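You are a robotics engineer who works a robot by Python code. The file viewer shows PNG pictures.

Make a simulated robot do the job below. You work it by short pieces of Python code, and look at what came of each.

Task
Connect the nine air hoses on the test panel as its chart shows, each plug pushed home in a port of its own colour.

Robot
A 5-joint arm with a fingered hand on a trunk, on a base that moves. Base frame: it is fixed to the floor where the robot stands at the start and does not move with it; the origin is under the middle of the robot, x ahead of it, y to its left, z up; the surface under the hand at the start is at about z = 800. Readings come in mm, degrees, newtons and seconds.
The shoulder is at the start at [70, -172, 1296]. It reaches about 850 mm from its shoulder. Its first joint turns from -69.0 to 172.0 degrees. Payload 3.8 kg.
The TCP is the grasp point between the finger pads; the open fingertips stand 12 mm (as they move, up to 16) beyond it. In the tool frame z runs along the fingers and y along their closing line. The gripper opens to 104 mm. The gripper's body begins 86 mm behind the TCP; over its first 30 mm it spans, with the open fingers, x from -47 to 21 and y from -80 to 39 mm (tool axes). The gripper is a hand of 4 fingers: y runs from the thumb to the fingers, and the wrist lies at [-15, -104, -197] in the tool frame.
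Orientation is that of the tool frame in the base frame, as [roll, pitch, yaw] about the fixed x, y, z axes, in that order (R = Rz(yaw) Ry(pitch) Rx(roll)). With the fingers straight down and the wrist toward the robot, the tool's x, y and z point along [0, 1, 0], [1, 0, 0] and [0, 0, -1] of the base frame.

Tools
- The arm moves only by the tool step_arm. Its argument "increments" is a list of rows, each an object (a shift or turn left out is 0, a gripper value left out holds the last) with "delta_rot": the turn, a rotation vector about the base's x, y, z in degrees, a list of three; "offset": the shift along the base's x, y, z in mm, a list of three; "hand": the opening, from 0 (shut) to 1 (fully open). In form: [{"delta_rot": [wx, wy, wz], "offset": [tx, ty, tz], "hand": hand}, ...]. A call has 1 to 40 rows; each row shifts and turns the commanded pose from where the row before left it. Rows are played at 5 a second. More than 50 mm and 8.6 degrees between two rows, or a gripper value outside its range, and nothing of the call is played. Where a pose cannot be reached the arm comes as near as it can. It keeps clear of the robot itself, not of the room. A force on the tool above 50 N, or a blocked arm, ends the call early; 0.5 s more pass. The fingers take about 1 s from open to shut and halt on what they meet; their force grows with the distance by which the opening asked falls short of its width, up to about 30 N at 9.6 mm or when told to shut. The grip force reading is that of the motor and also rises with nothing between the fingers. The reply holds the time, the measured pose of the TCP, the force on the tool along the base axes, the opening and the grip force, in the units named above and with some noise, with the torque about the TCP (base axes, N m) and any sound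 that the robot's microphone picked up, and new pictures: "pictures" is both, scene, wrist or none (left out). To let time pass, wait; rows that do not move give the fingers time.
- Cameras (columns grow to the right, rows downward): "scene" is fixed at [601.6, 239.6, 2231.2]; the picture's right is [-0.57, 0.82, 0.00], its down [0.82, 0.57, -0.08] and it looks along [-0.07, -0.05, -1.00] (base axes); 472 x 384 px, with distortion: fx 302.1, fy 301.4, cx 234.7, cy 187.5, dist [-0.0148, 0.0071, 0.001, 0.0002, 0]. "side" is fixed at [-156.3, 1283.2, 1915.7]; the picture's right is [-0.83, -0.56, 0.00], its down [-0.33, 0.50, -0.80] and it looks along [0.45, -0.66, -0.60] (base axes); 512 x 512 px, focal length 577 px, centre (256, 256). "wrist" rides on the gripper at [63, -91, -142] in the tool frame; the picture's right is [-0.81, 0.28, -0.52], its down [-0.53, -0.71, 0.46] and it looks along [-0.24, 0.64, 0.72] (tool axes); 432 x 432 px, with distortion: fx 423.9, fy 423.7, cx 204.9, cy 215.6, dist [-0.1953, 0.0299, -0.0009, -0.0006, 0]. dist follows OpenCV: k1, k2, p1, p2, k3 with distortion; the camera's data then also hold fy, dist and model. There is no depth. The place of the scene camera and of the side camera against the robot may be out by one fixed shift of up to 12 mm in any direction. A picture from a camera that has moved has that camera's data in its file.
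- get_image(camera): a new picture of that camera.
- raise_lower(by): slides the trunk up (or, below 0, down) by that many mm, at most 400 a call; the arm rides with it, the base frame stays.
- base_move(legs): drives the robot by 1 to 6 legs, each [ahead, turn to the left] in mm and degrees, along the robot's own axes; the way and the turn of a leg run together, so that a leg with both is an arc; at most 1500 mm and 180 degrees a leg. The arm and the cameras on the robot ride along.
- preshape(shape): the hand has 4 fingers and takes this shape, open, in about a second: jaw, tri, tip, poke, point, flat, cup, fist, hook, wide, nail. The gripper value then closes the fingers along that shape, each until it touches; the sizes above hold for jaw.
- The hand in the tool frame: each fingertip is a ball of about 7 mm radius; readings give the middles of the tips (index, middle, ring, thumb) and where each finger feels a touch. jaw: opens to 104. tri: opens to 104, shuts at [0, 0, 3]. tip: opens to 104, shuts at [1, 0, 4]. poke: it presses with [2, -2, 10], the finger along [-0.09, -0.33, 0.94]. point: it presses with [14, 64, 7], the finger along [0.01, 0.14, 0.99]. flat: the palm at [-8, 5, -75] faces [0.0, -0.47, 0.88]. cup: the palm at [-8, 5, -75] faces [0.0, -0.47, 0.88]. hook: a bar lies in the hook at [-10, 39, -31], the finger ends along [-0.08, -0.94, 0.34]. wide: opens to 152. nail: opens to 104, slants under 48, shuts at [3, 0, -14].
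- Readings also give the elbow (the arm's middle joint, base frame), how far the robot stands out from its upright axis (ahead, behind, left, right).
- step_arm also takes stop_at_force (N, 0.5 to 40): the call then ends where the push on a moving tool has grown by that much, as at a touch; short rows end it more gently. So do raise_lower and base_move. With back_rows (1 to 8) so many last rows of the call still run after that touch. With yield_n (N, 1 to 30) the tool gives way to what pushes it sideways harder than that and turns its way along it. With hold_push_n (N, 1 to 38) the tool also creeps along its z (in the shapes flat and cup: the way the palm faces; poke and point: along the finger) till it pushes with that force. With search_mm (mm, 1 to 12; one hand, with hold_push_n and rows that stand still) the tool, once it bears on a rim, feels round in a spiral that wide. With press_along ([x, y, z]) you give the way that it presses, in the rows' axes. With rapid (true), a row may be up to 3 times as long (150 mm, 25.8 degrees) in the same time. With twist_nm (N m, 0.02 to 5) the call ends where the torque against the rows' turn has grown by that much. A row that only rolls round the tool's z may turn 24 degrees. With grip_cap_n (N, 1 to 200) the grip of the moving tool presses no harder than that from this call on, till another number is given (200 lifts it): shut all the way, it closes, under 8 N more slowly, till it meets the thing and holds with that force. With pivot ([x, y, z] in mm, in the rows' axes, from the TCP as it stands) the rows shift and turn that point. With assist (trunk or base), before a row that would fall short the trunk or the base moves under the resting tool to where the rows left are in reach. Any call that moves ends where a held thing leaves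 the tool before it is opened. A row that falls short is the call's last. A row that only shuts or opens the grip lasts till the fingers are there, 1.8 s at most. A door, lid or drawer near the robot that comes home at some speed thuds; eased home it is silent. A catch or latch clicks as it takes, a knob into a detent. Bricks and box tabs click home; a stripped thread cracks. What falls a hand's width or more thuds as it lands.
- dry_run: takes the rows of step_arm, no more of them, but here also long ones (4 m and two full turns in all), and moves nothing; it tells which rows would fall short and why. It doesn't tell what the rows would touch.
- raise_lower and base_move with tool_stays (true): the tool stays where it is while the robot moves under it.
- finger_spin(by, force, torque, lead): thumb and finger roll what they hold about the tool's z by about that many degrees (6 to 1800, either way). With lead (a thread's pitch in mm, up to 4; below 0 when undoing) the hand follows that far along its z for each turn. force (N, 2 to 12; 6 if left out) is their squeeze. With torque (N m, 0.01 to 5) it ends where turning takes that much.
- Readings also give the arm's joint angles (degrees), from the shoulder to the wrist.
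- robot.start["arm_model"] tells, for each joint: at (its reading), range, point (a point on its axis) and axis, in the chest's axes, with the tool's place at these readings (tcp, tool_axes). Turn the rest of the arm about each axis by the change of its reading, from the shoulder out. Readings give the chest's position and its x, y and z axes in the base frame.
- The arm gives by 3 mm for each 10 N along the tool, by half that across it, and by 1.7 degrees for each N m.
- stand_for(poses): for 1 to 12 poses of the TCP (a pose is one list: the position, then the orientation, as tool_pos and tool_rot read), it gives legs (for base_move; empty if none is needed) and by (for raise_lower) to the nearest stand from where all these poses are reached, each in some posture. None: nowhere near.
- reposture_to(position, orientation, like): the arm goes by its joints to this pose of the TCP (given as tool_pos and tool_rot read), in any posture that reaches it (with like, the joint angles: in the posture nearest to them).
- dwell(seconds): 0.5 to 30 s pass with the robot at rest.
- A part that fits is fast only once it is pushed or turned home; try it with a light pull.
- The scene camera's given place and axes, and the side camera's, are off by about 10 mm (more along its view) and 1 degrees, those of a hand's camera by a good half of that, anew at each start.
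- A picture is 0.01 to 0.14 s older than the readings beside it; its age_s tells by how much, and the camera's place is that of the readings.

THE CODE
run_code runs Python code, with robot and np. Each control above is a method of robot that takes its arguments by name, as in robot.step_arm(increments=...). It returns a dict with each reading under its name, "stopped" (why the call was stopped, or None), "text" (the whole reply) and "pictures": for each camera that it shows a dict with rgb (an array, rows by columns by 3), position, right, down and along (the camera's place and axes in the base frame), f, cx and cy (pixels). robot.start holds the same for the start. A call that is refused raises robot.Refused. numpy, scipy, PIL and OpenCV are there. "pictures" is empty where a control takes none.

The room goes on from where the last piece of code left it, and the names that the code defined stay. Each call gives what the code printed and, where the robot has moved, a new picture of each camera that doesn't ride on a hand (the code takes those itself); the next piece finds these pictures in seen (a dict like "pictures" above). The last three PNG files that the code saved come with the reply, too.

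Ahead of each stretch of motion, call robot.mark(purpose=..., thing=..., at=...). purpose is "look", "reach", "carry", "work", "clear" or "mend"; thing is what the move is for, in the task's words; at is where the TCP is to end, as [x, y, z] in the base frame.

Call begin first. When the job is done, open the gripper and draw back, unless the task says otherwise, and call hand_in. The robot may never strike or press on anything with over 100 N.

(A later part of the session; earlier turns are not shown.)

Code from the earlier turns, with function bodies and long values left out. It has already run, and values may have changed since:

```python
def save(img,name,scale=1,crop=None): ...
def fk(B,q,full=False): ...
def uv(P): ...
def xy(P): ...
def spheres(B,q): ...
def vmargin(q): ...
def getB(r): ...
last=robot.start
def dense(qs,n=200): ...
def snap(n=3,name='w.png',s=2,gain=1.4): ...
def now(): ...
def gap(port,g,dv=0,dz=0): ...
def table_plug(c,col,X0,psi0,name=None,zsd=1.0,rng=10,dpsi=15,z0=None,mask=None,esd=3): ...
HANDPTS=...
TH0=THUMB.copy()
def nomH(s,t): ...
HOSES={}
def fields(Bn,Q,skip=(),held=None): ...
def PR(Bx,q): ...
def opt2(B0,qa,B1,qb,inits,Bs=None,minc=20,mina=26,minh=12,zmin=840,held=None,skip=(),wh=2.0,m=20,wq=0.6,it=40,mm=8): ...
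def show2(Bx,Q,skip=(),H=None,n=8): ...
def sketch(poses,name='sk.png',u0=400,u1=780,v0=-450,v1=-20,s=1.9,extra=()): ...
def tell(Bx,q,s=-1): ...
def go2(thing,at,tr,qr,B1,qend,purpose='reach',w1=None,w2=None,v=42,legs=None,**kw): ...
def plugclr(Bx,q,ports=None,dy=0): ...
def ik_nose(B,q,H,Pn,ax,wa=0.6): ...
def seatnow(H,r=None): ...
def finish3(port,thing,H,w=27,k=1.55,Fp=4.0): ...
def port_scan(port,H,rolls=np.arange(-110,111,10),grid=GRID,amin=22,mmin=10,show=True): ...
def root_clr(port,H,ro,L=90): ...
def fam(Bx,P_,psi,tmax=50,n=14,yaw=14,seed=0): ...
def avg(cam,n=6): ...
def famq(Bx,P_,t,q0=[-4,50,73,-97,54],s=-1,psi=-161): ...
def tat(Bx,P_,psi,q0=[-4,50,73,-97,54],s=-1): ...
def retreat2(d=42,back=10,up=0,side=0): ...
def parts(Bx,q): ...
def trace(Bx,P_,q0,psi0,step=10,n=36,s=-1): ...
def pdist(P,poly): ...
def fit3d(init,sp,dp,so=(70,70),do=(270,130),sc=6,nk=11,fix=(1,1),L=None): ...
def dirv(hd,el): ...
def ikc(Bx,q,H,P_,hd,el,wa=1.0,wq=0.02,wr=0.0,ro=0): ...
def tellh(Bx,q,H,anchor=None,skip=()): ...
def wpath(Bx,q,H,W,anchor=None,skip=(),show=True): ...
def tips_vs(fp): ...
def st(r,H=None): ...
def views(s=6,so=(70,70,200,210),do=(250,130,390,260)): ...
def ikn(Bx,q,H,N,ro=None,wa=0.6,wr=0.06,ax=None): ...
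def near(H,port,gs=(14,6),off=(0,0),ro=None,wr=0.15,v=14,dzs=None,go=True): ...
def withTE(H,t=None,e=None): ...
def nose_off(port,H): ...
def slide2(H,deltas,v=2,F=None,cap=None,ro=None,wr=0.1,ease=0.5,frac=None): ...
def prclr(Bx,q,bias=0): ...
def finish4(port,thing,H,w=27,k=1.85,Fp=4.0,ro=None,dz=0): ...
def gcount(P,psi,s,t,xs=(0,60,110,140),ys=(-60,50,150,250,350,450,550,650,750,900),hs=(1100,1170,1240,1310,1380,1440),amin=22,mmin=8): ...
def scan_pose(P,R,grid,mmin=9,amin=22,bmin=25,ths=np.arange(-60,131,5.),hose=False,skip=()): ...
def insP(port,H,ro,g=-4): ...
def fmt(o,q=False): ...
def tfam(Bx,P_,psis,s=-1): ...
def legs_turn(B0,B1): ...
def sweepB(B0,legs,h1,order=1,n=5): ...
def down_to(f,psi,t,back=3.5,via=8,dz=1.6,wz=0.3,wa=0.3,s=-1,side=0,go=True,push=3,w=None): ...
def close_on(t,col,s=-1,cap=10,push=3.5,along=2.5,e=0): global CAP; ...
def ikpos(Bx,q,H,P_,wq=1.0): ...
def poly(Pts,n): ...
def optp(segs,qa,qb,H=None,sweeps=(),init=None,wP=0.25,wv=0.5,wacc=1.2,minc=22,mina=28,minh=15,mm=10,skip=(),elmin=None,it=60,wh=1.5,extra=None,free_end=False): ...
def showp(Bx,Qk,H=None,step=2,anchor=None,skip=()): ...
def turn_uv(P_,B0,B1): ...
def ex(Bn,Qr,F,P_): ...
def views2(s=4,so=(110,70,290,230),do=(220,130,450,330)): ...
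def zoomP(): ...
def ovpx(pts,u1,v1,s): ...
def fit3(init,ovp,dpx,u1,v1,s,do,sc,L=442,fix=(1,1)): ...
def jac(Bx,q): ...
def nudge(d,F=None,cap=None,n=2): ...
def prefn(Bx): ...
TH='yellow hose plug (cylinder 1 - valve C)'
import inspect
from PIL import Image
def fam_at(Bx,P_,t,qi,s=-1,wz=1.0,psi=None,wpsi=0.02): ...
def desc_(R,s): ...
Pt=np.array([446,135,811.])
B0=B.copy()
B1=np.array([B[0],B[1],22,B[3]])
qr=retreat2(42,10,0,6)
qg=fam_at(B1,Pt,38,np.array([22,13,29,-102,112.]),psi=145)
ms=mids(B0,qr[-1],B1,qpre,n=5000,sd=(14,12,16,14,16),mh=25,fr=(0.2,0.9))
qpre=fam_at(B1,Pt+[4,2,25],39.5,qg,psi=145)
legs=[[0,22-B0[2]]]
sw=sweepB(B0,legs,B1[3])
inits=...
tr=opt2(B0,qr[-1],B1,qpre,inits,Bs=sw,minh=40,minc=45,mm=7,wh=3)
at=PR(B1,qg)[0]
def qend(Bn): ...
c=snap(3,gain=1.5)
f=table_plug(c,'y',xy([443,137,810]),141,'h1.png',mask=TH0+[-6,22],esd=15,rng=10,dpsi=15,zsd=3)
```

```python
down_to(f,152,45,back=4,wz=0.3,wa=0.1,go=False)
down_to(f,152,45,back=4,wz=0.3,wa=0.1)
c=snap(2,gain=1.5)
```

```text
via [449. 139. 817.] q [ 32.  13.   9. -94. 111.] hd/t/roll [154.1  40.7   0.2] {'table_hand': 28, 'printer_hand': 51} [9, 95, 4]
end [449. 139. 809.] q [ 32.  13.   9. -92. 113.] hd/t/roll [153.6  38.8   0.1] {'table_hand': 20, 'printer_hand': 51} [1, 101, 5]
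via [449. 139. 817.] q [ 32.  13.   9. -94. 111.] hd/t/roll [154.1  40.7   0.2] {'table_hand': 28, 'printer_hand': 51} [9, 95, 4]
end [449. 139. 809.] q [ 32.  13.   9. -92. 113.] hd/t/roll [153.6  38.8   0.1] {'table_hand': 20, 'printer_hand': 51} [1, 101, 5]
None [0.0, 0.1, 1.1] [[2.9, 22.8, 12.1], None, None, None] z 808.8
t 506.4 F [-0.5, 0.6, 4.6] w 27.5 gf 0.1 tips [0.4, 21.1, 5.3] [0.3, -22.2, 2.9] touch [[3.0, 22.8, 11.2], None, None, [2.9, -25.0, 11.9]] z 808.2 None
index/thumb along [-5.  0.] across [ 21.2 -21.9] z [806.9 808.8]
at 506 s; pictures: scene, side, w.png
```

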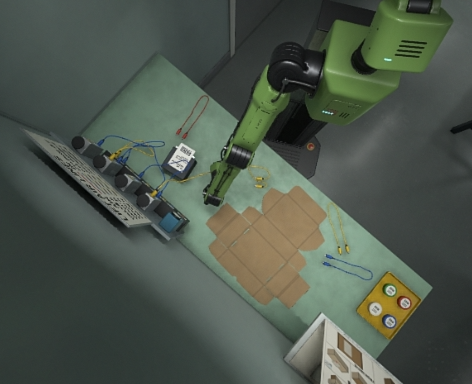

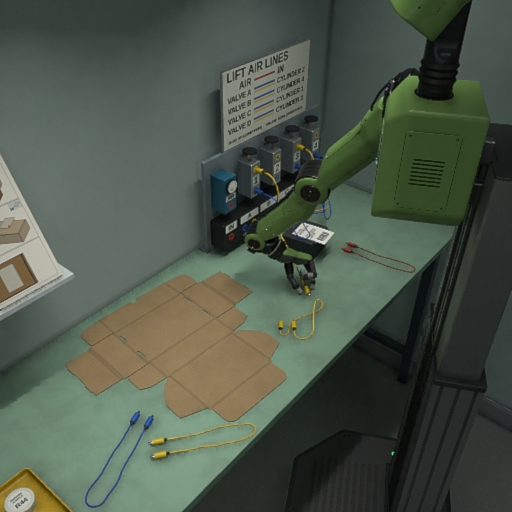

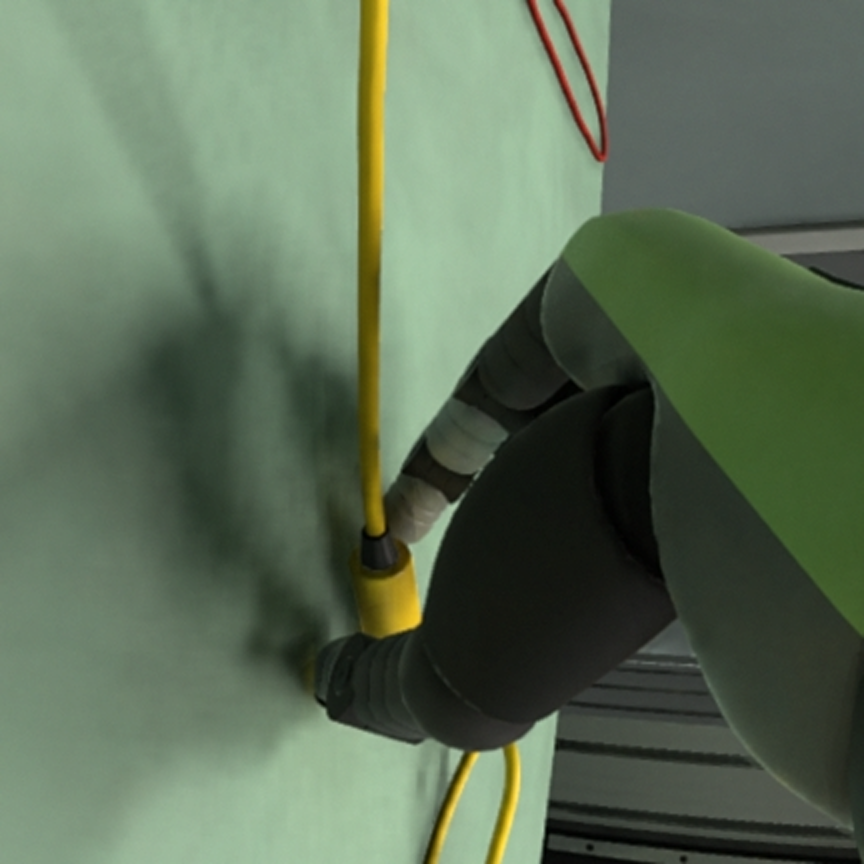

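```python
B=getB(last)
for t in (45,49,55):
  Ht=nomH(-1,t); Ht['X']=Ht['X']+Ht['a']*2
  for h in (1200,1240,1280,1310):
    Bx=np.r_[B[:3],h]
    for g in (20,-10):
        qb=ikn(Bx,np.array([-35,70,40,60,-5.]),Ht,gap('Cy',g),-5,wr=0.03); print(t,h,g,tellh(Bx,qb,Ht), round(float(vmargin(qb[None])[0])), parts(Bx,qb)['cam'])
```

```text
45 1200 20 [ 701. -172.  870.] hd 0 el -0 roll 6 q [-35.  81.  42.  67.  15.] [20, 126, -13] {} 31 [ 551. -269.  919.]
45 1200 -10 [ 731. -172.  870.] hd -0 el 0 roll -6 q [-40.  87.  49.  54.  12.] [-10, 99, -10] {'manifold_hand': 13} 26 [ 581. -256.  938.]
45 1240 20 [ 701. -172.  870.] hd -0 el 0 roll -5 q [-41.  82.  51.  53.   8.] [20, 128, -9] {} 25 [ 551. -258.  936.]
45 1240 -10 [ 731. -172.  870.] hd -0 el 0 roll -19 q [-47.  89.  58.  36.   6.] [-10, 96, -26] {'manifold_hand': 13} 19 [ 581. -239.  955.]
45 1280 20 [ 701. -172.  870.] hd -0 el 0 roll -21 q [-48.  85.  63.  30.   1.] [20, 127, -12] {} 18 [ 551. -235.  958.]
45 1280 -10 [ 732. -170.  865.] hd -6 el 14 roll -26 q [-36.  74.  68.  12. -14.] [-10, 112, -12] {'manifold_hand': 16, 'printer_hand': 20} 30 [ 558. -207.  920.]
45 1310 20 [ 702. -170.  866.] hd -4 el 11 roll -28 q [-39.  72.  69.  11. -17.] [19, 119, -9] {'printer_hand': 19} 27 [ 532. -210.  930.]
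45 1310 -10 [ 731. -172.  870.] hd -0 el 0 roll -85 q [ -6.  49.  73. -53. -94.] [-10, 61, -15] {'table_hand': 29, 'manifold_hand': 13, 'printer_hand': 4} 60 [ 581. -121.  965.]
49 1200 20 [ 701. -172.  870.] hd 0 el -0 roll 9 q [-31.  78.  40.  69.  12.] [20, 137, -11] {} 35 [ 547. -269.  904.]
49 1200 -10 [ 731. -172.  870.] hd 0 el 0 roll -4 q [-37.  84.  48.  55.   9.] [-10, 108, -11] {'manifold_hand': 16} 29 [ 577. -260.  924.]
49 1240 20 [ 701. -172.  870.] hd 0 el 0 roll -3 q [-37.  78.  49.  55.   4.] [20, 137, -12] {} 29 [ 547. -261.  922.]
49 1240 -10 [ 731. -172.  870.] hd -0 el 0 roll -17 q [-43.  86.  57.  38.   2.] [-10, 107, -16] {'manifold_hand': 16} 23 [ 577. -245.  943.]
49 1280 20 [ 701. -172.  870.] hd -0 el 0 roll -19 q [-44.  81.  61.  34.  -4.] [20, 137, -13] {} 22 [ 547. -242.  945.]
49 1280 -10 [ 731. -170.  866.] hd -4 el 11 roll -29 q [-37.  75.  69.  12. -18.] [-10, 113, -12] {'manifold_hand': 18, 'printer_hand': 21} 29 [ 560. -212.  923.]
49 1310 20 [ 701. -171.  867.] hd -3 el 8 roll -31 q [-39.  73.  70.  11. -20.] [20, 120, -10] {'printer_hand': 20} 27 [ 533. -215.  932.]
49 1310 -10 [ 731. -172.  870.] hd -0 el 0 roll -86 q [ -9.  51.  74. -50. -94.] [-10, 58, -9] {'table_hand': 28, 'manifold_hand': 16, 'printer_hand': 8} 57 [ 577. -130.  963.]
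55 1200 20 [ 701. -172.  870.] hd 0 el -0 roll 13 q [-25.  73.  36.  73.   9.] [20, 122, -8] {} 34 [ 543. -268.  881.]
55 1200 -10 [ 731. -172.  870.] hd 0 el -0 roll -0 q [-31.  79.  45.  59.   4.] [-10, 121, -6] {'manifold_hand': 21} 35 [ 573. -263.  903.]
55 1240 20 [ 701. -172.  870.] hd 0 el -0 roll 1 q [-32.  74.  45.  60.  -0.] [20, 147, -14] {} 34 [ 543. -264.  901.]
55 1240 -10 [ 731. -172.  870.] hd -0 el 0 roll -14 q [-38.  80.  55.  42.  -5.] [-10, 122, -19] {'manifold_hand': 21} 28 [ 573. -252.  924.]
55 1280 20 [ 701. -172.  870.] hd -0 el 0 roll -15 q [-39.  75.  57.  40. -11.] [20, 152, -10] {} 27 [ 543. -251.  925.]
55 1280 -10 [ 731. -171.  868.] hd -3 el 6 roll -34 q [-38.  75.  69.  12. -23.] [-10, 114, -10] {'manifold_hand': 22, 'printer_hand': 23} 28 [ 562. -220.  927.]
55 1310 20 [ 701. -171.  869.] hd -2 el 4 roll -35 q [-40.  73.  70.  12. -26.] [20, 121, -8] {'printer_hand': 24} 26 [ 536. -222.  935.]
55 1310 -10 [ 731. -172.  870.] hd -0 el 0 roll -86 q [-14.  53.  75. -43. -94.] [-10, 55, -11] {'table_hand': 27, 'manifold_hand': 21, 'printer_hand': 5} 52 [ 572. -145.  962.]
at 506 s; pictures: none, as the robot has not moved
```

```python
H=close_on(49,'y',along=3,e=-3)
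print(H)
```

```text
t 507.5 F [-1.1, -2.4, 6.2] w 2.6 gf 9.1 tips [-0.1, 13.2, 5.5] [-0.1, -13.5, 3.6] touch [[1.0, 13.3, 11.1], None, None, [-1.2, -6.5, 4.5]] z 808.5 [2.1 1.4]
in hand [-3.5   1.85  9.07 47.66 -6.63] sd [0.48 0.55 1.01 0.72 1.46] 64 68 0.36
rings {}
plug centre from the tips middle: along 5.4, outward 0.5; tips apart 26.8 w 2.6 gf 9.1 [[1.0, 13.3, 11.1], None, None, [-1.2, -6.5, 4.5]]
   e from the tips -3.0
{'s': -1, 'X': array([-3.5 ,  1.85,  9.07]), 'a': array([-0.67, -0.12,  0.73]), 't': np.float64(47.662692608067864), 'e': np.float64(-6.627706385924912)}
at 508 s; pictures: scene, side, w.png, h1.png
```

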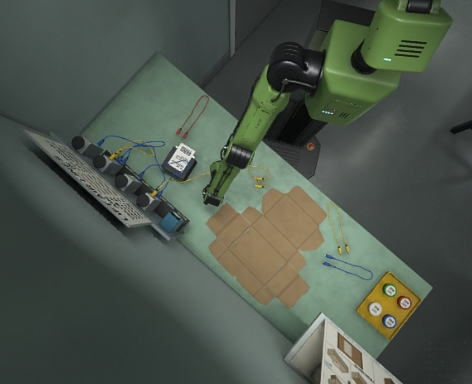

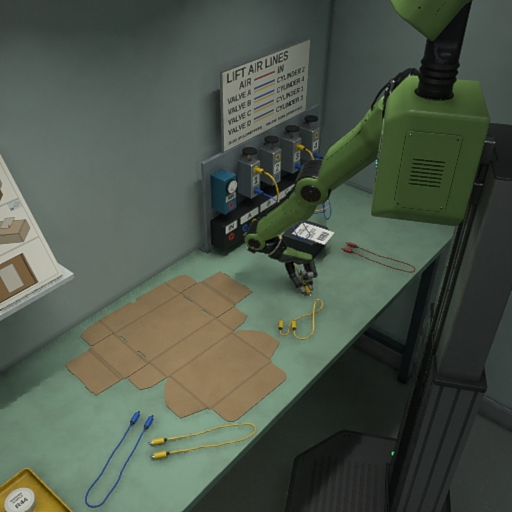

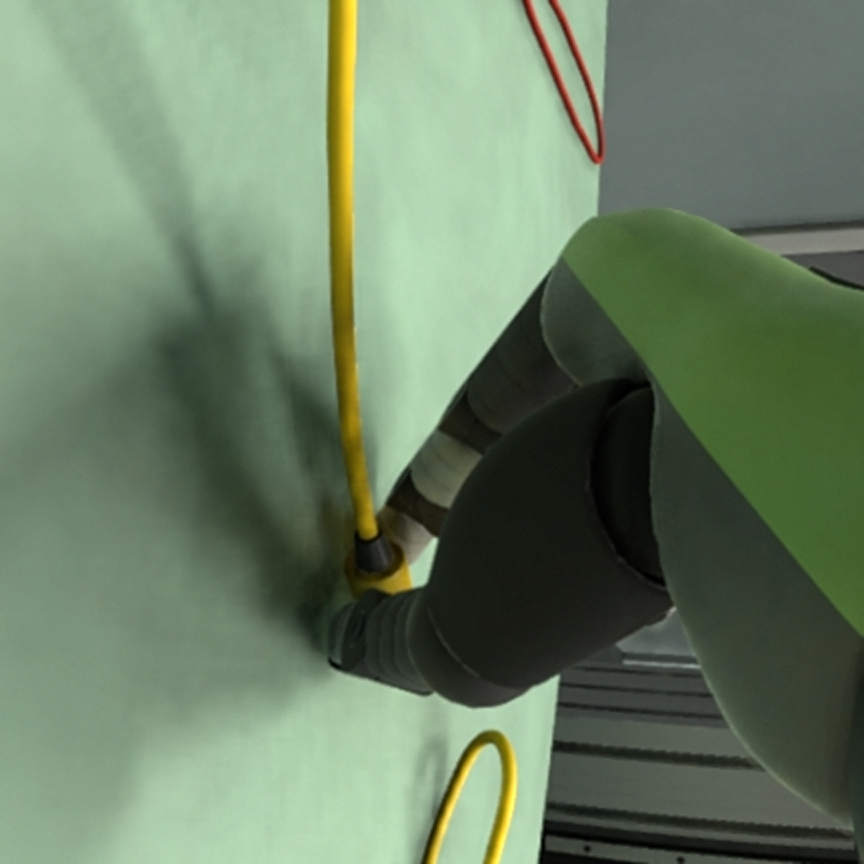

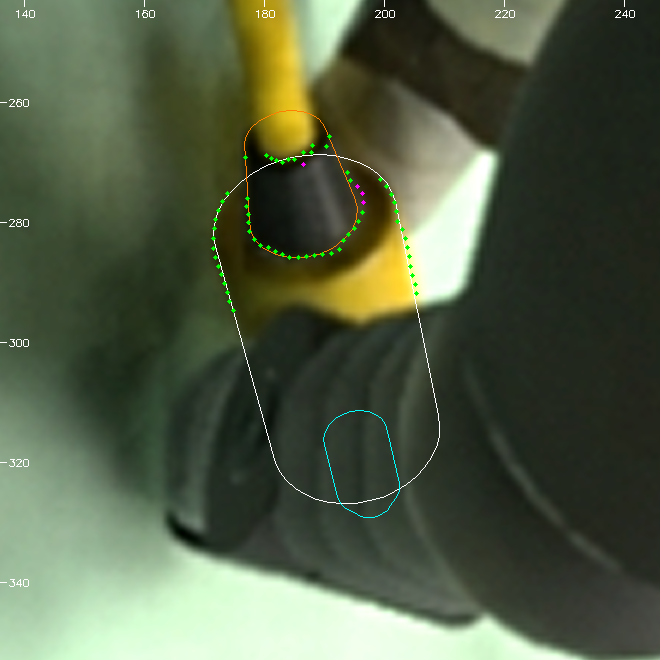

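```python
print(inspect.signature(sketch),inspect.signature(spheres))
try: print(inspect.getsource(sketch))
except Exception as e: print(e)
for k,v in HOSES.items(): print(k,[uv(p).round(0).tolist() for p in v[::max(1,len(v)//11)]])
views2()
```

```text
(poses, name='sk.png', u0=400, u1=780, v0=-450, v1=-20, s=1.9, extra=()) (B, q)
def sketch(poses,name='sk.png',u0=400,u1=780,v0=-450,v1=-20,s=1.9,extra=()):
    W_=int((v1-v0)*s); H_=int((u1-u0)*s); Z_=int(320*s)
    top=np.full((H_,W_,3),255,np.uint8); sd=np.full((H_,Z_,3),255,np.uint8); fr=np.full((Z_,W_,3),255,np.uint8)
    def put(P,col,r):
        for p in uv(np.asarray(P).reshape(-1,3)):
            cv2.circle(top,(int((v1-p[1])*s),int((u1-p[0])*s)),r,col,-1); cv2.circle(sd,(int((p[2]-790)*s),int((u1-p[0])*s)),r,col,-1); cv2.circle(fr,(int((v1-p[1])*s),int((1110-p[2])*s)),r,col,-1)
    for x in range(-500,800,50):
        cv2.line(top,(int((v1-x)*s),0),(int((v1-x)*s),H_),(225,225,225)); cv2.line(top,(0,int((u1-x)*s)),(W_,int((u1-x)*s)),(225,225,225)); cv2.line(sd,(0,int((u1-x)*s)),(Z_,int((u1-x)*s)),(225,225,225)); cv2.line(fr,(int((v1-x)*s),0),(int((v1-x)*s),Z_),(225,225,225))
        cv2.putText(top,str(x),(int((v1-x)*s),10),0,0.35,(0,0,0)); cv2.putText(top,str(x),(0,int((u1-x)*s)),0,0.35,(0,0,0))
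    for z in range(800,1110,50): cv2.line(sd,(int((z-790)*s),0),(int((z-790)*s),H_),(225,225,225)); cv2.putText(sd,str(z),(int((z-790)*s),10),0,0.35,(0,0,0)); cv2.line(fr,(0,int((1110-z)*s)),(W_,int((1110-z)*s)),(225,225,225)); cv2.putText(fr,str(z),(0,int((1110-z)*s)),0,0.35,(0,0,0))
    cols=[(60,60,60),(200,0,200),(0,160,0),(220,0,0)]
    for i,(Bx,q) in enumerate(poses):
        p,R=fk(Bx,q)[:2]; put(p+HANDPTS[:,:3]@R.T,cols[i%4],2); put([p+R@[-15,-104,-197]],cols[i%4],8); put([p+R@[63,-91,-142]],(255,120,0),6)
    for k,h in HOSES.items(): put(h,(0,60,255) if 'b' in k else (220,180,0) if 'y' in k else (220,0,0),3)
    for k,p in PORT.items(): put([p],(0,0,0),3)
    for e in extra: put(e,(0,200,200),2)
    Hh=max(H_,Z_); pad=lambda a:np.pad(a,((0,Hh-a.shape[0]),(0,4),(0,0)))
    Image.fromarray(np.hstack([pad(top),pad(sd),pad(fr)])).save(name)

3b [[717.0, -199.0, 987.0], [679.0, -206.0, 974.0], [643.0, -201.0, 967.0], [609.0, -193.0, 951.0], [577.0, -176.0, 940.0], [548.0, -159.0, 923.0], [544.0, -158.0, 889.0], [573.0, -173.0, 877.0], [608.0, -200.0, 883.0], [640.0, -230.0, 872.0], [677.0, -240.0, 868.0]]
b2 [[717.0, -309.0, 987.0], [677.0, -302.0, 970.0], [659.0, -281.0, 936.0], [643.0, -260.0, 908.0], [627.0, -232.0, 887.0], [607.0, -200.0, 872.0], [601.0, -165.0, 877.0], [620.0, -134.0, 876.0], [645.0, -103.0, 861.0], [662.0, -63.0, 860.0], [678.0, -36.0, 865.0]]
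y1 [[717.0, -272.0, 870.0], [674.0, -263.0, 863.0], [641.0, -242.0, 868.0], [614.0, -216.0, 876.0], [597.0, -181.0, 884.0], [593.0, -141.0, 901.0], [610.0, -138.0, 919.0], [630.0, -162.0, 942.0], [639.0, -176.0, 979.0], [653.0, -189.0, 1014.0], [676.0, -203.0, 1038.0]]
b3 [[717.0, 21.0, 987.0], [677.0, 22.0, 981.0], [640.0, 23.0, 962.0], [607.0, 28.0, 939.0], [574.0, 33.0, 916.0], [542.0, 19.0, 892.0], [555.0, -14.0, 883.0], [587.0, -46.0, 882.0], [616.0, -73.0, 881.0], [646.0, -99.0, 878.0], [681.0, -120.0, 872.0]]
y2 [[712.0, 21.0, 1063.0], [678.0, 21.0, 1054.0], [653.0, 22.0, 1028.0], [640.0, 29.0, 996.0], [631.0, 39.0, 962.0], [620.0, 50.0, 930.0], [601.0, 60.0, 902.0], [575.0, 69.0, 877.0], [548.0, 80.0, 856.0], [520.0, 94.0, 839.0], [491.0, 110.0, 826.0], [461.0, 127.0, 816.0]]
at 508 s; pictures: sd.png, sc.png
```

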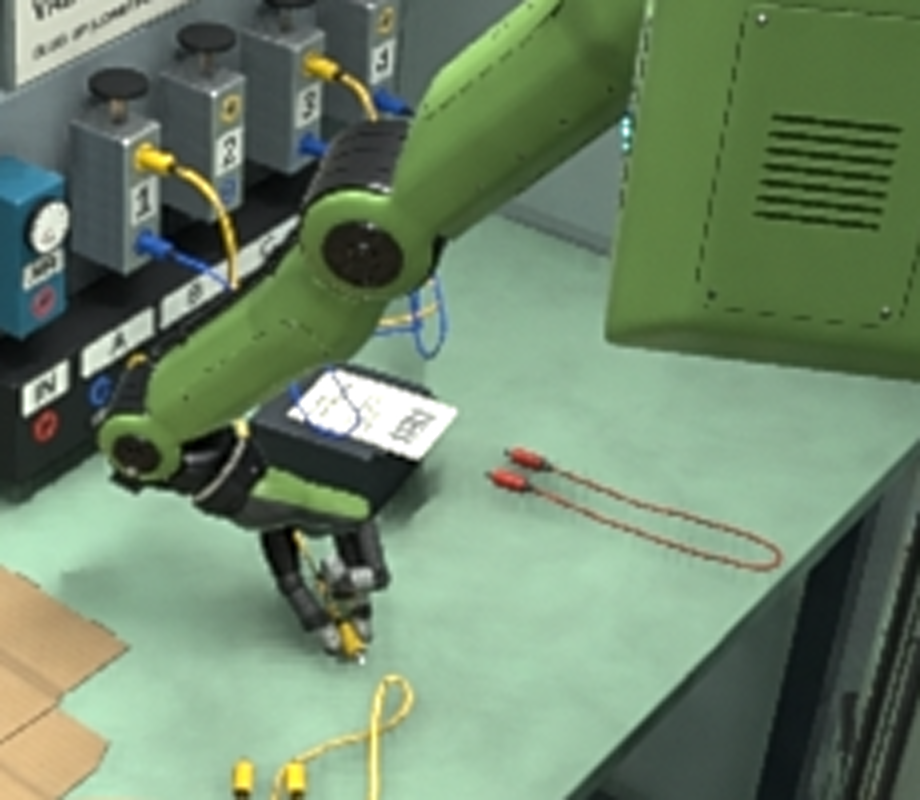

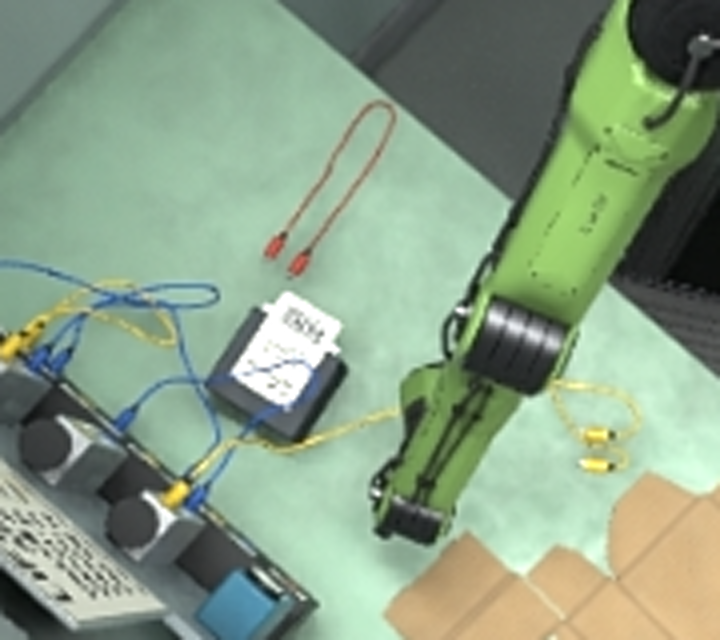

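```python
Hc=dict(H)
P=[]
for h,ro in ((1240,-10),):
    Bx=np.r_[B[:3],h]
    qb=ikn(Bx,np.array([-35,70,40,60,-5.]),Hc,gap('Cy',-8),ro,wr=0.03); print(tellh(Bx,qb,Hc)); P.append((Bx,qb))
Bx=np.array([96.6,265.4,22,1330]); qb=ikn(Bx,np.array([-10,50,70,-40,-90.]),Hc,gap('Cy',-8),-70,wr=0.03); print(tellh(Bx,qb,Hc)); P.append((Bx,qb))
sketch(P,v0=-380,v1=60,u0=450,s=1.6); save(np.array(Image.open('sk.png')),'sk2.png')
```

```text
[ 729. -172.  870.] hd -0 el 0 roll -23 q [-49.  90.  57.  40.   0.] [-8, 96, -20] {'manifold_hand': 23}
[ 729. -172.  870.] hd 0 el -0 roll -83 q [  -5.   47.   70.  -55. -103.] [-8, 68, -8] {'manifold_hand': 23, 'printer_hand': 6}
at 508 s; pictures: sk.png, sk2.png
```

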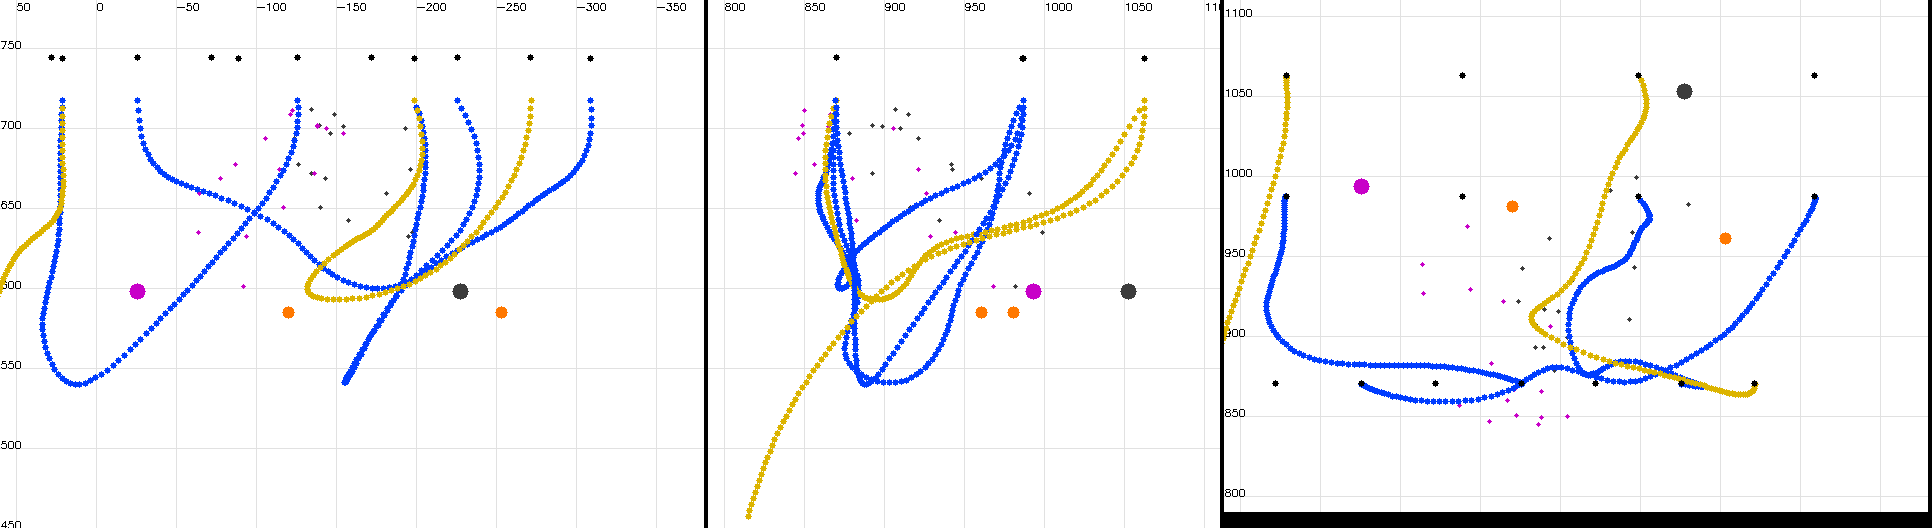

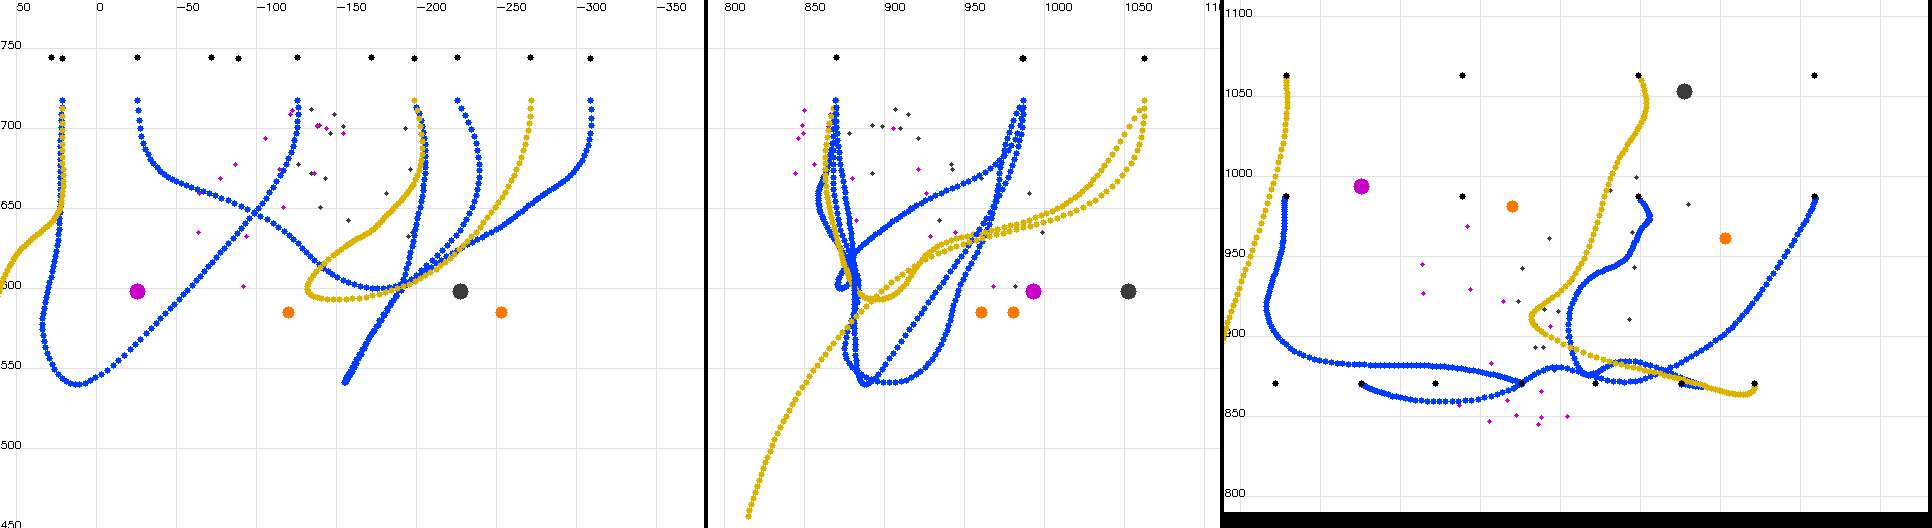

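```python
B,q0,pin,R0,bias=now(); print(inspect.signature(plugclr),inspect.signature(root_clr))
HOSES.pop('y2',None)
AN=(712,21,1063)
for h in (1210,1230,1250):
  B1=np.r_[B[:3],h]
  for g in (22,0,-10):
    qb=ikn(B1,np.array([-35,70,40,60,-5.]),H,gap('Cy',g),-25,wr=0.03); print(h,g,tellh(B1,qb,H,AN),round(float(vmargin(qb[None])[0])),plugclr(B1,qb),root_clr(B1,qb))
```

```text
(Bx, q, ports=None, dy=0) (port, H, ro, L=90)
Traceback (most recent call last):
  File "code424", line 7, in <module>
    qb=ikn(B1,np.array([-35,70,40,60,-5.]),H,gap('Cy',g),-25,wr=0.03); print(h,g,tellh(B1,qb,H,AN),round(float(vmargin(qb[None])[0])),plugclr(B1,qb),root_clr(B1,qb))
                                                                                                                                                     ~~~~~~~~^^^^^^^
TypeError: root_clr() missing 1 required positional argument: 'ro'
at 508 s; pictures: none, as the robot has not moved
```

```python
for h in (1210,1230,1250):
  B1=np.r_[B[:3],h]
  for g in (22,0,-10):
    qb=ikn(B1,np.array([-35,70,40,60,-5.]),H,gap('Cy',g),-25,wr=0.03); print(h,g,tellh(B1,qb,H,AN),round(float(vmargin(qb[None])[0])),plugclr(B1,qb))
print([ (ro,root_clr('Cy',H,ro)) for ro in (0,-10,-20,-30,-40,-50)])
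print(HANDPTS.round(0))
```

```text
1210 22 [ 699. -172.  870.] hd 0 el -0 roll -3 q [-40.  83.  44.  65.   5.] [22, 125, -13] {} L 275 bend 98 az -48 26 {'Db': 26.0, 'Cb': 26.3, 'face': 40.9}
1210 0 [ 721. -172.  870.] hd 0 el -0 roll -11 q [-43.  87.  48.  56.   4.] [0, 105, -7] {} L 273 bend 93 az -56 23 {'Db': 20.3, 'Cb': 13.4, 'face': 18.9}
1210 -10 [ 731. -172.  870.] hd 0 el -0 roll -14 q [-45.  89.  50.  52.   4.] [-10, 97, -11] {'manifold_hand': 21} L 273 bend 91 az -60 21 {'Db': 20.3, 'Cb': 8.5, 'face': 8.9}
1230 22 [ 699. -172.  870.] hd 0 el -0 roll -8 q [-42.  83.  48.  58.   2.] [22, 126, -14] {} L 275 bend 98 az -53 24 {'Db': 26.5, 'Cb': 26.4, 'face': 40.9}
1230 0 [ 721. -172.  870.] hd 0 el 0 roll -16 q [-46.  88.  53.  49.   1.] [0, 106, -12] {} L 273 bend 93 az -61 20 {'Db': 21.2, 'Cb': 12.6, 'face': 18.9}
1230 -10 [ 731. -172.  870.] hd 0 el 0 roll -20 q [-48.  90.  55.  44.   1.] [-10, 94, -19] {'manifold_hand': 21} L 273 bend 91 az -65 18 {'Db': 21.5, 'Cb': 7.9, 'face': 8.9}
1250 22 [ 699. -172.  870.] hd 0 el -0 roll -13 q [-45.  84.  53.  50.  -1.] [22, 128, -14] {} L 275 bend 98 az -59 21 {'Db': 27.3, 'Cb': 26.6, 'face': 40.9}
1250 0 [ 721. -172.  870.] hd 0 el 0 roll -22 q [-49.  89.  58.  39.  -1.] [0, 104, -15] {} L 273 bend 93 az -68 17 {'Db': 22.7, 'Cb': 12.2, 'face': 18.9}
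1250 -10 [ 731. -172.  870.] hd -0 el 0 roll -27 q [-52.  92.  60.  34.  -1.] [-10, 93, -29] {'manifold_hand': 21} L 273 bend 91 az -73 14 {'Db': 23.4, 'Cb': 6.6, 'face': 8.9}
[(0, {'3b': 10}), (-10, {'3b': -11}), (-20, {'Cb': 12, '3b': -15}), (-30, {'Cb': 7, '3b': -8}), (-40, {'Cb': -1, '3b': 9}), (-50, {'Cb': -8})]
[[   8.    0. -100.   16.]
 [ -32.    0. -100.   16.]
 [   8.  -45. -120.   18.]
 [ -32.  -45. -120.   18.]
 [   8.   22.  -85.   16.]
 [ -32.   22.  -85.   16.]
 [  63.  -91. -142.   20.]
 [  30.  -80. -148.   10.]
 [ -15.  -60. -140.   36.]
 [  -5.  -42.  -75.   18.]
 [  -2.  -30.  -35.   11.]
 [   7.   34.  -55.   10.]
 [   4.   26.  -25.    9.]
 [ -10.   10.  -34.    9.]
 [ -27.    8.  -40.    9.]
 [ -29.   24.  -36.    9.]
 [ -11.   26.  -32.    9.]
 [ -30.   30.  -60.   11.]]
at 508 s; pictures: none, as the robot has not moved
```

```python
B1=np.r_[B[:3],1235]
qb=ikn(B1,np.array([-35,70,40,60,-5.]),H,gap('Cy',22),-15,wr=0.03)
W=wpath(B1,qb,H,[((688,-160,890),-2,-3,-15,0.3,0.0),((660,-125,935),-8,-6,-20,0.2,0),((610,-70,975),-20,-5,-30,0.1,0.0),((570,-40,975),-30,0,-30,0.05,0)],anchor=AN)
print()
K1=np.array([q0,[28,13.5,19,-100,110],[17,15,45,-108,88],[6,20,75,-108,50],[-6,30,100,-102,18],[-20,48,116,-75,0],[-33,68,112,-25,-6],W[3]],float)
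Q1=dense(list(K1),300)
for q in list(Q1[::20])+[Q1[-1]]: print(tellh(B,q,H,AN),round(float(vmargin(q[None])[0])))
```

```text
[ 688. -160.  890.] hd -2 el -3 roll 5 q [-38.  80.  44.  68.  10.] [33, 134, -10] {} L 254 bend 97 az -40
[ 660. -125.  935.] hd -5 el -5 roll 52 q [ -5.  62.  16. 102.  36.] [60, 92, -8] {} L 206 bend 105 az 11
[610. -70. 975.] hd 20 el -11 roll 47 q [-21.  73.  36. 108.  38.] [77, 136, 29] {} L 179 bend 137 az -21
[570. -40. 975.] hd 34 el -23 roll 46 q [-33.  80.  48. 108.  41.] [79, 115, 37] {} L 193 bend 132 az -60

[441. 138. 807.] hd 153 el -9 roll 0 q [ 32.  13.   9. -92. 113.] [-1, 101, 71] {'table_hand': 20} L 371 bend 34 az -87 7
[447. 135. 822.] hd 156 el -6 roll -1 q [  27.   14.   22. -102.  108.] [16, 89, 62] {} L 356 bend 36 az -83 13
[449. 131. 835.] hd 166 el -1 roll -9 q [  20.   15.   39. -107.   94.] [25, 88, 55] {} L 347 bend 41 az -81 8
[465. 124. 850.] hd -178 el -1 roll -21 q [  13.   16.   55. -108.   76.] [37, 90, 49] {} L 325 bend 47 az -77 7
[484. 105. 881.] hd -157 el -3 roll -30 q [   7.   19.   72. -108.   54.] [47, 98, 35] {} L 289 bend 56 az -72 7
[500.  72. 918.] hd -134 el -6 roll -32 q [   1.   24.   87. -107.   34.] [43, 124, 36] {} L 251 bend 66 az -66 8
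[522.  32. 958.] hd -111 el -6 roll -30 q [  -6.   30.  100. -102.   18.] [67, 163, 38] {} L 211 bend 78 az -58 13
[ 566.    6. 1003.] hd -88 el -4 roll -23 q [-13.  39. 111. -91.   7.] [114, 202, 53] {} L 158 bend 94 az -46 24
[ 615.    6. 1041.] hd -65 el 2 roll -17 q [-20.  48. 116. -74.  -0.] [95, 226, 54] {} L 109 bend 118 az -32 28
[ 654.   12. 1060.] hd -44 el 7 roll -16 q [-28.  59. 115. -54.  -4.] [73, 227, 29] {} L 76 bend 141 az -17 29
[ 675.   59. 1072.] hd -23 el 8 roll -13 q [-33.  67. 113. -30.  -6.] [48, 220, 27] {} L 76 bend 160 az 142 31
[ 679.  115. 1087.] hd -9 el 7 roll -1 q [-33.  69. 108.  -6.  -5.] [32, 204, 72] {} L 115 bend 126 az 163 33
[ 679.  121. 1098.] hd 1 el 5 roll 11 q [-32.  71.  97.  21.   1.] [36, 177, 78] {} L 120 bend 116 az 172 34
[ 676.   81. 1116.] hd 7 el 0 roll 23 q [-31.  72.  80.  49.  10.] [59, 149, 54] {} L 98 bend 122 az 165 35
[ 658.    9. 1153.] hd 13 el -5 roll 35 q [-27.  73.  59.  78.  23.] [75, 144, 83] {} L 121 bend 136 az 131 37
[ 610.  -70. 1208.] hd 20 el -11 roll 47 q [-21.  73.  36. 108.  38.] [143, 151, 85] {} L 218 bend 144 az 122 7
at 508 s; pictures: none, as the robot has not moved
```

```python
def optq(segs,qa,qb,H,init=None,wP=0.3,wv=0.4,wacc=1.5,minc=18,mina=28,minh=None,mm=9,skip=(),wel=0.15,free_end=False,extra=None,it=60):
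    # segs: [(B,pts uv (n,3))]; last knot of a segment = first knot of the next
    Bn=[];Pn=[];idx=[];k=0
    for si,(Bx,P_) in enumerate(segs):
        for j,p in enumerate(P_):
            if j>0: k+=1
            Bn.append(Bx);Pn.append(p);idx.append(k)
    Bn=np.array(Bn,float);Pn=np.array(Pn,float);idx=np.array(idx);K=k+1
    Q=np.linspace(qa,qb,K) if init is None else dense(list(init),400)[np.linspace(0,399,K).astype(int)]
    nf=K-1 if free_end else K-2
    def full(x): return np.vstack([qa,x.reshape(-1,5)]+([] if free_end else [qb]))
    def geo(Qm):
        F=fields(Bn,Qm[idx],skip,H); o=[fk(b,q)[:2] for b,q in zip(Bn,Qm[idx])]
        X=np.array([uv(p+R@H['X']) for p,R in o]); A=np.array([uv(R@H['a']) for p,R in o]); RO=np.array([np.degrees(np.arcsin(R[2,1])) for p,R in o]); return F,X,A,RO
    F0,X0_,_,_=geo(Q); d0=np.linalg.norm(Pn-Pn[0],axis=1); d1=np.linalg.norm(Pn-Pn[-1],axis=1)
    lim=lambda L,v,sl:np.minimum(L,np.minimum(v[0]+d0*sl,v[-1]+d1*sl)-1)
    Lc,La=lim(minc,F0[0],0.3),lim(mina,F0[1],0.2); Lh=None if minh is None else lim(minh,F0[2],0.2)
    def loc(Qm):
        F,X,A,RO=geo(Qm); m=vmargin(Qm[idx])
        o=[(X-Pn)*wP,np.maximum(0,Lc-F[0])[:,None]*2,np.maximum(0,La-F[1])[:,None]*2,np.maximum(0,mm-m)[:,None]*4,np.degrees(np.arcsin(A[:,2]))[:,None]*wel]
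        if Lh is not None: o.append(np.maximum(0,Lh-F[2])[:,None]*1.0)
        if extra is not None: o.append(extra(X,A,RO))
        return np.hstack(o)
    D1=np.diff(np.eye(K),axis=0)*wv; D2=np.diff(np.eye(K),2,axis=0)*wacc; D=np.kron(np.vstack([D1,D2]),np.eye(5))
    sl=slice(5,5+nf*5)
    def res(x): Qm=full(x); return np.r_[loc(Qm).ravel(),D@Qm.ravel()]
    def jac_(x):
        Qm=full(x); L0=loc(Qm); n,m=L0.shape; J=np.zeros((n,m,K,5))
        for a in range(5):
            Qp=Qm.copy(); Qp[:,a]+=0.1; J[np.arange(n),:,idx,a]=(loc(Qp)-L0)/0.1
        return np.vstack([J.reshape(n*m,K*5),D])[:,sl]
    import scipy.optimize as so
    s=so.least_squares(res,Q[1:1+nf].ravel(),jac_,max_nfev=it); Qm=full(s.x); print('cost %.0f'%(2*s.cost))
    out=[];j=0
    for Bx,P_ in segs: out.append(Qm[idx[j:j+len(P_)]]); j+=len(P_)
    return out
p,R=fk(B,q0)[:2]; X0=uv(p+R@H['X']); p,R=fk(B1,qb)[:2]; X1=uv(p+R@H['X'])
Pm=np.array([640,-95,1200.]); dz=np.array([0,0,B[3]-B1[3]])
s1=poly([X0,X0+[6,-3,32],(480,105,900),(520,30,1000),(580,-50,1120),Pm],18); s2=poly([Pm-dz,(675,-140,915),X1],5)
init=[q0,[17,15,45,-108,88],[6,20,75,-108,50],[-6,30,100,-102,18],[-20,50,110,-70,0],[-35,72,90,-10,-3],[-42,82,62,40,0],qb]
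Qs=optq([(B,s1),(B1,s2)],q0,qb,H,init)
for Bx,Qk in ((B,Qs[0]),(B1,Qs[1])):
    for q in Qk: print(tellh(Bx,q,H,AN),round(float(vmargin(q[None])[0])))
```

```text
cost 19094
[441. 138. 807.] hd 153 el -9 roll 0 q [ 32.  13.   9. -92. 113.] [-1, 101, 71] {'table_hand': 20} L 371 bend 34 az -87 7
[451. 134. 824.] hd 157 el -4 roll -3 q [  28.   14.   20. -100.  105.] [16, 84, 58] {} L 353 bend 38 az -84 15
[465. 126. 839.] hd 163 el -2 roll -7 q [  24.   15.   31. -105.   96.] [30, 69, 43] {} L 332 bend 41 az -82 10
[484. 113. 851.] hd 171 el -2 roll -13 q [  20.   17.   43. -107.   86.] [31, 60, 28] {} L 307 bend 43 az -81 8
[503.  97. 866.] hd -178 el -4 roll -19 q [  16.   20.   55. -107.   75.] [27, 61, 19] {'printer_hand': 27} L 280 bend 46 az -78 8
[516.  80. 887.] hd -164 el -6 roll -23 q [  11.   22.   67. -107.   62.] [29, 70, 12] {} L 253 bend 49 az -74 8
[526.  63. 914.] hd -149 el -8 roll -26 q [   6.   25.   78. -107.   49.] [32, 90, 14] {} L 227 bend 54 az -67 8
[531.  46. 944.] hd -134 el -8 roll -26 q [   2.   28.   89. -107.   37.] [55, 119, 23] {} L 205 bend 61 az -60 8
[535.  29. 974.] hd -120 el -6 roll -26 q [  -3.   31.   99. -106.   25.] [84, 151, 44] {} L 188 bend 69 az -52 9
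[ 541.   11. 1001.] hd -106 el -4 roll -26 q [  -7.   35.  107. -104.   16.] [111, 182, 64] {} L 175 bend 78 az -45 11
[ 554.   -7. 1023.] hd -92 el -1 roll -24 q [-13.  40. 113. -98.   9.] [124, 208, 78] {} L 162 bend 86 az -38 17
[ 572.  -22. 1042.] hd -78 el 4 roll -24 q [-19.  47. 117. -90.   3.] [121, 228, 78] {} L 148 bend 95 az -32 25
[ 595.  -34. 1057.] hd -64 el 8 roll -25 q [-26.  55. 118. -79.  -0.] [113, 240, 74] {} L 132 bend 102 az -27 26
[ 623.  -42. 1065.] hd -49 el 12 roll -27 q [-32.  63. 117. -66.  -2.] [98, 237, 60] {} L 114 bend 107 az -25 27
[ 654.  -47. 1066.] hd -35 el 13 roll -30 q [-38.  73. 112. -51.  -3.] [71, 223, 43] {} L 94 bend 109 az -27 28
[ 688.  -48. 1066.] hd -23 el 12 roll -31 q [-43.  82. 105. -33.  -1.] [36, 199, 27] {} L 76 bend 105 az -30 23
[ 722.  -41. 1074.] hd -12 el 8 roll -28 q [-46.  90.  95. -13.   2.] [17, 172, 20] {} L 59 bend 90 az -21 20
[ 725.  -29. 1073.] hd -3 el 1 roll -21 q [-47.  93.  86.   9.   5.] [19, 156, 18] {} L 51 bend 99 az -10 19
[725. -29. 840.] hd -3 el 1 roll -21 q [-47.  93.  86.   9.   5.] [-4, 94, 3] {'manifold_hand': 26, 'printer_hand': -4} L 229 bend 93 az -99 19
[721. -70. 839.] hd -0 el -3 roll -17 q [-48.  92.  75.  26.   5.] [0, 99, -4] {'printer_hand': 0} L 241 bend 91 az -86 18
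[ 714. -120.  846.] hd 0 el -3 roll -15 q [-48.  89.  64.  39.   4.] [7, 102, -22] {'printer_hand': 7} L 259 bend 93 az -73 18
[ 704. -150.  855.] hd 0 el -2 roll -12 q [-46.  86.  56.  49.   2.] [18, 116, -17] {'printer_hand': 24} L 270 bend 96 az -63 20
[ 699. -172.  870.] hd 0 el 0 roll -9 q [-43.  83.  49.  57.   1.] [22, 126, -13] {} L 275 bend 98 az -55 23
at 508 s; pictures: none, as the robot has not moved
```

```python
print(s1.round(0)); print(s2.round(0))
for P_ in ((640,-95,1200),(640,-95,1150),(660,-120,1150),(600,-60,1200)):
    for qi in ([-42,82,62,40,0],[-35,72,90,-10,-3]):
        q=ikc(B,np.array(qi,float),H,P_,-10,0,wa=0.15); print(tellh(B,q,H,AN))
```

```text
[[ 441.  138.  807.]
 [ 447.  136.  836.]
 [ 457.  128.  862.]
 [ 471.  115.  885.]
 [ 484.   99.  908.]
 [ 495.   83.  930.]
 [ 504.   66.  953.]
 [ 512.   48.  976.]
 [ 519.   31.  999.]
 [ 528.   14. 1022.]
 [ 538.   -2. 1045.]
 [ 549.  -17. 1068.]
 [ 562.  -32. 1090.]
 [ 575.  -46. 1113.]
 [ 590.  -59. 1135.]
 [ 606.  -71. 1157.]
 [ 623.  -83. 1179.]
 [ 640.  -95. 1200.]]
[[ 640.  -95.  967.]
 [ 656. -115.  944.]
 [ 671. -135.  921.]
 [ 686. -154.  896.]
 [ 699. -172.  870.]]
[ 640.  -95. 1200.] hd 8 el 0 roll 48 q [-10.  66.  25. 108.  32.] [114, 142, 85] {} L 205 bend 123 az 105
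[ 640.  -95. 1200.] hd -8 el 4 roll -78 q [ -16.   61.  118. -107.  -91.] [115, 225, 85] {} L 201 bend 111 az -56
[ 640.  -95. 1150.] hd -2 el 2 roll 54 q [ -4.  58.  16. 108.  29.] [92, 163, 85] {} L 173 bend 121 az 96
[ 640.  -95. 1150.] hd -8 el 4 roll -84 q [-18.  58. 114. -98. -86.] [93, 209, 85] {} L 171 bend 115 az -62
[ 660. -120. 1150.] hd -4 el 0 roll 43 q [-11.  63.  23.  97.  25.] [73, 145, 85] {} L 181 bend 111 az 77
[ 660. -120. 1150.] hd -8 el 4 roll -82 q [-16.  59. 108. -94. -88.] [74, 185, 85] {} L 179 bend 106 az -69
[ 600.  -60. 1200.] hd 23 el -5 roll 42 q [-24.  73.  40. 108.  28.] [148, 160, 85] {} L 213 bend 143 az 125
[ 600.  -60. 1200.] hd -4 el 7 roll -84 q [ -24.   64.  130. -108.  -79.] [149, 281, 85] {} L 206 bend 122 az -40
at 508 s; pictures: none, as the robot has not moved
```

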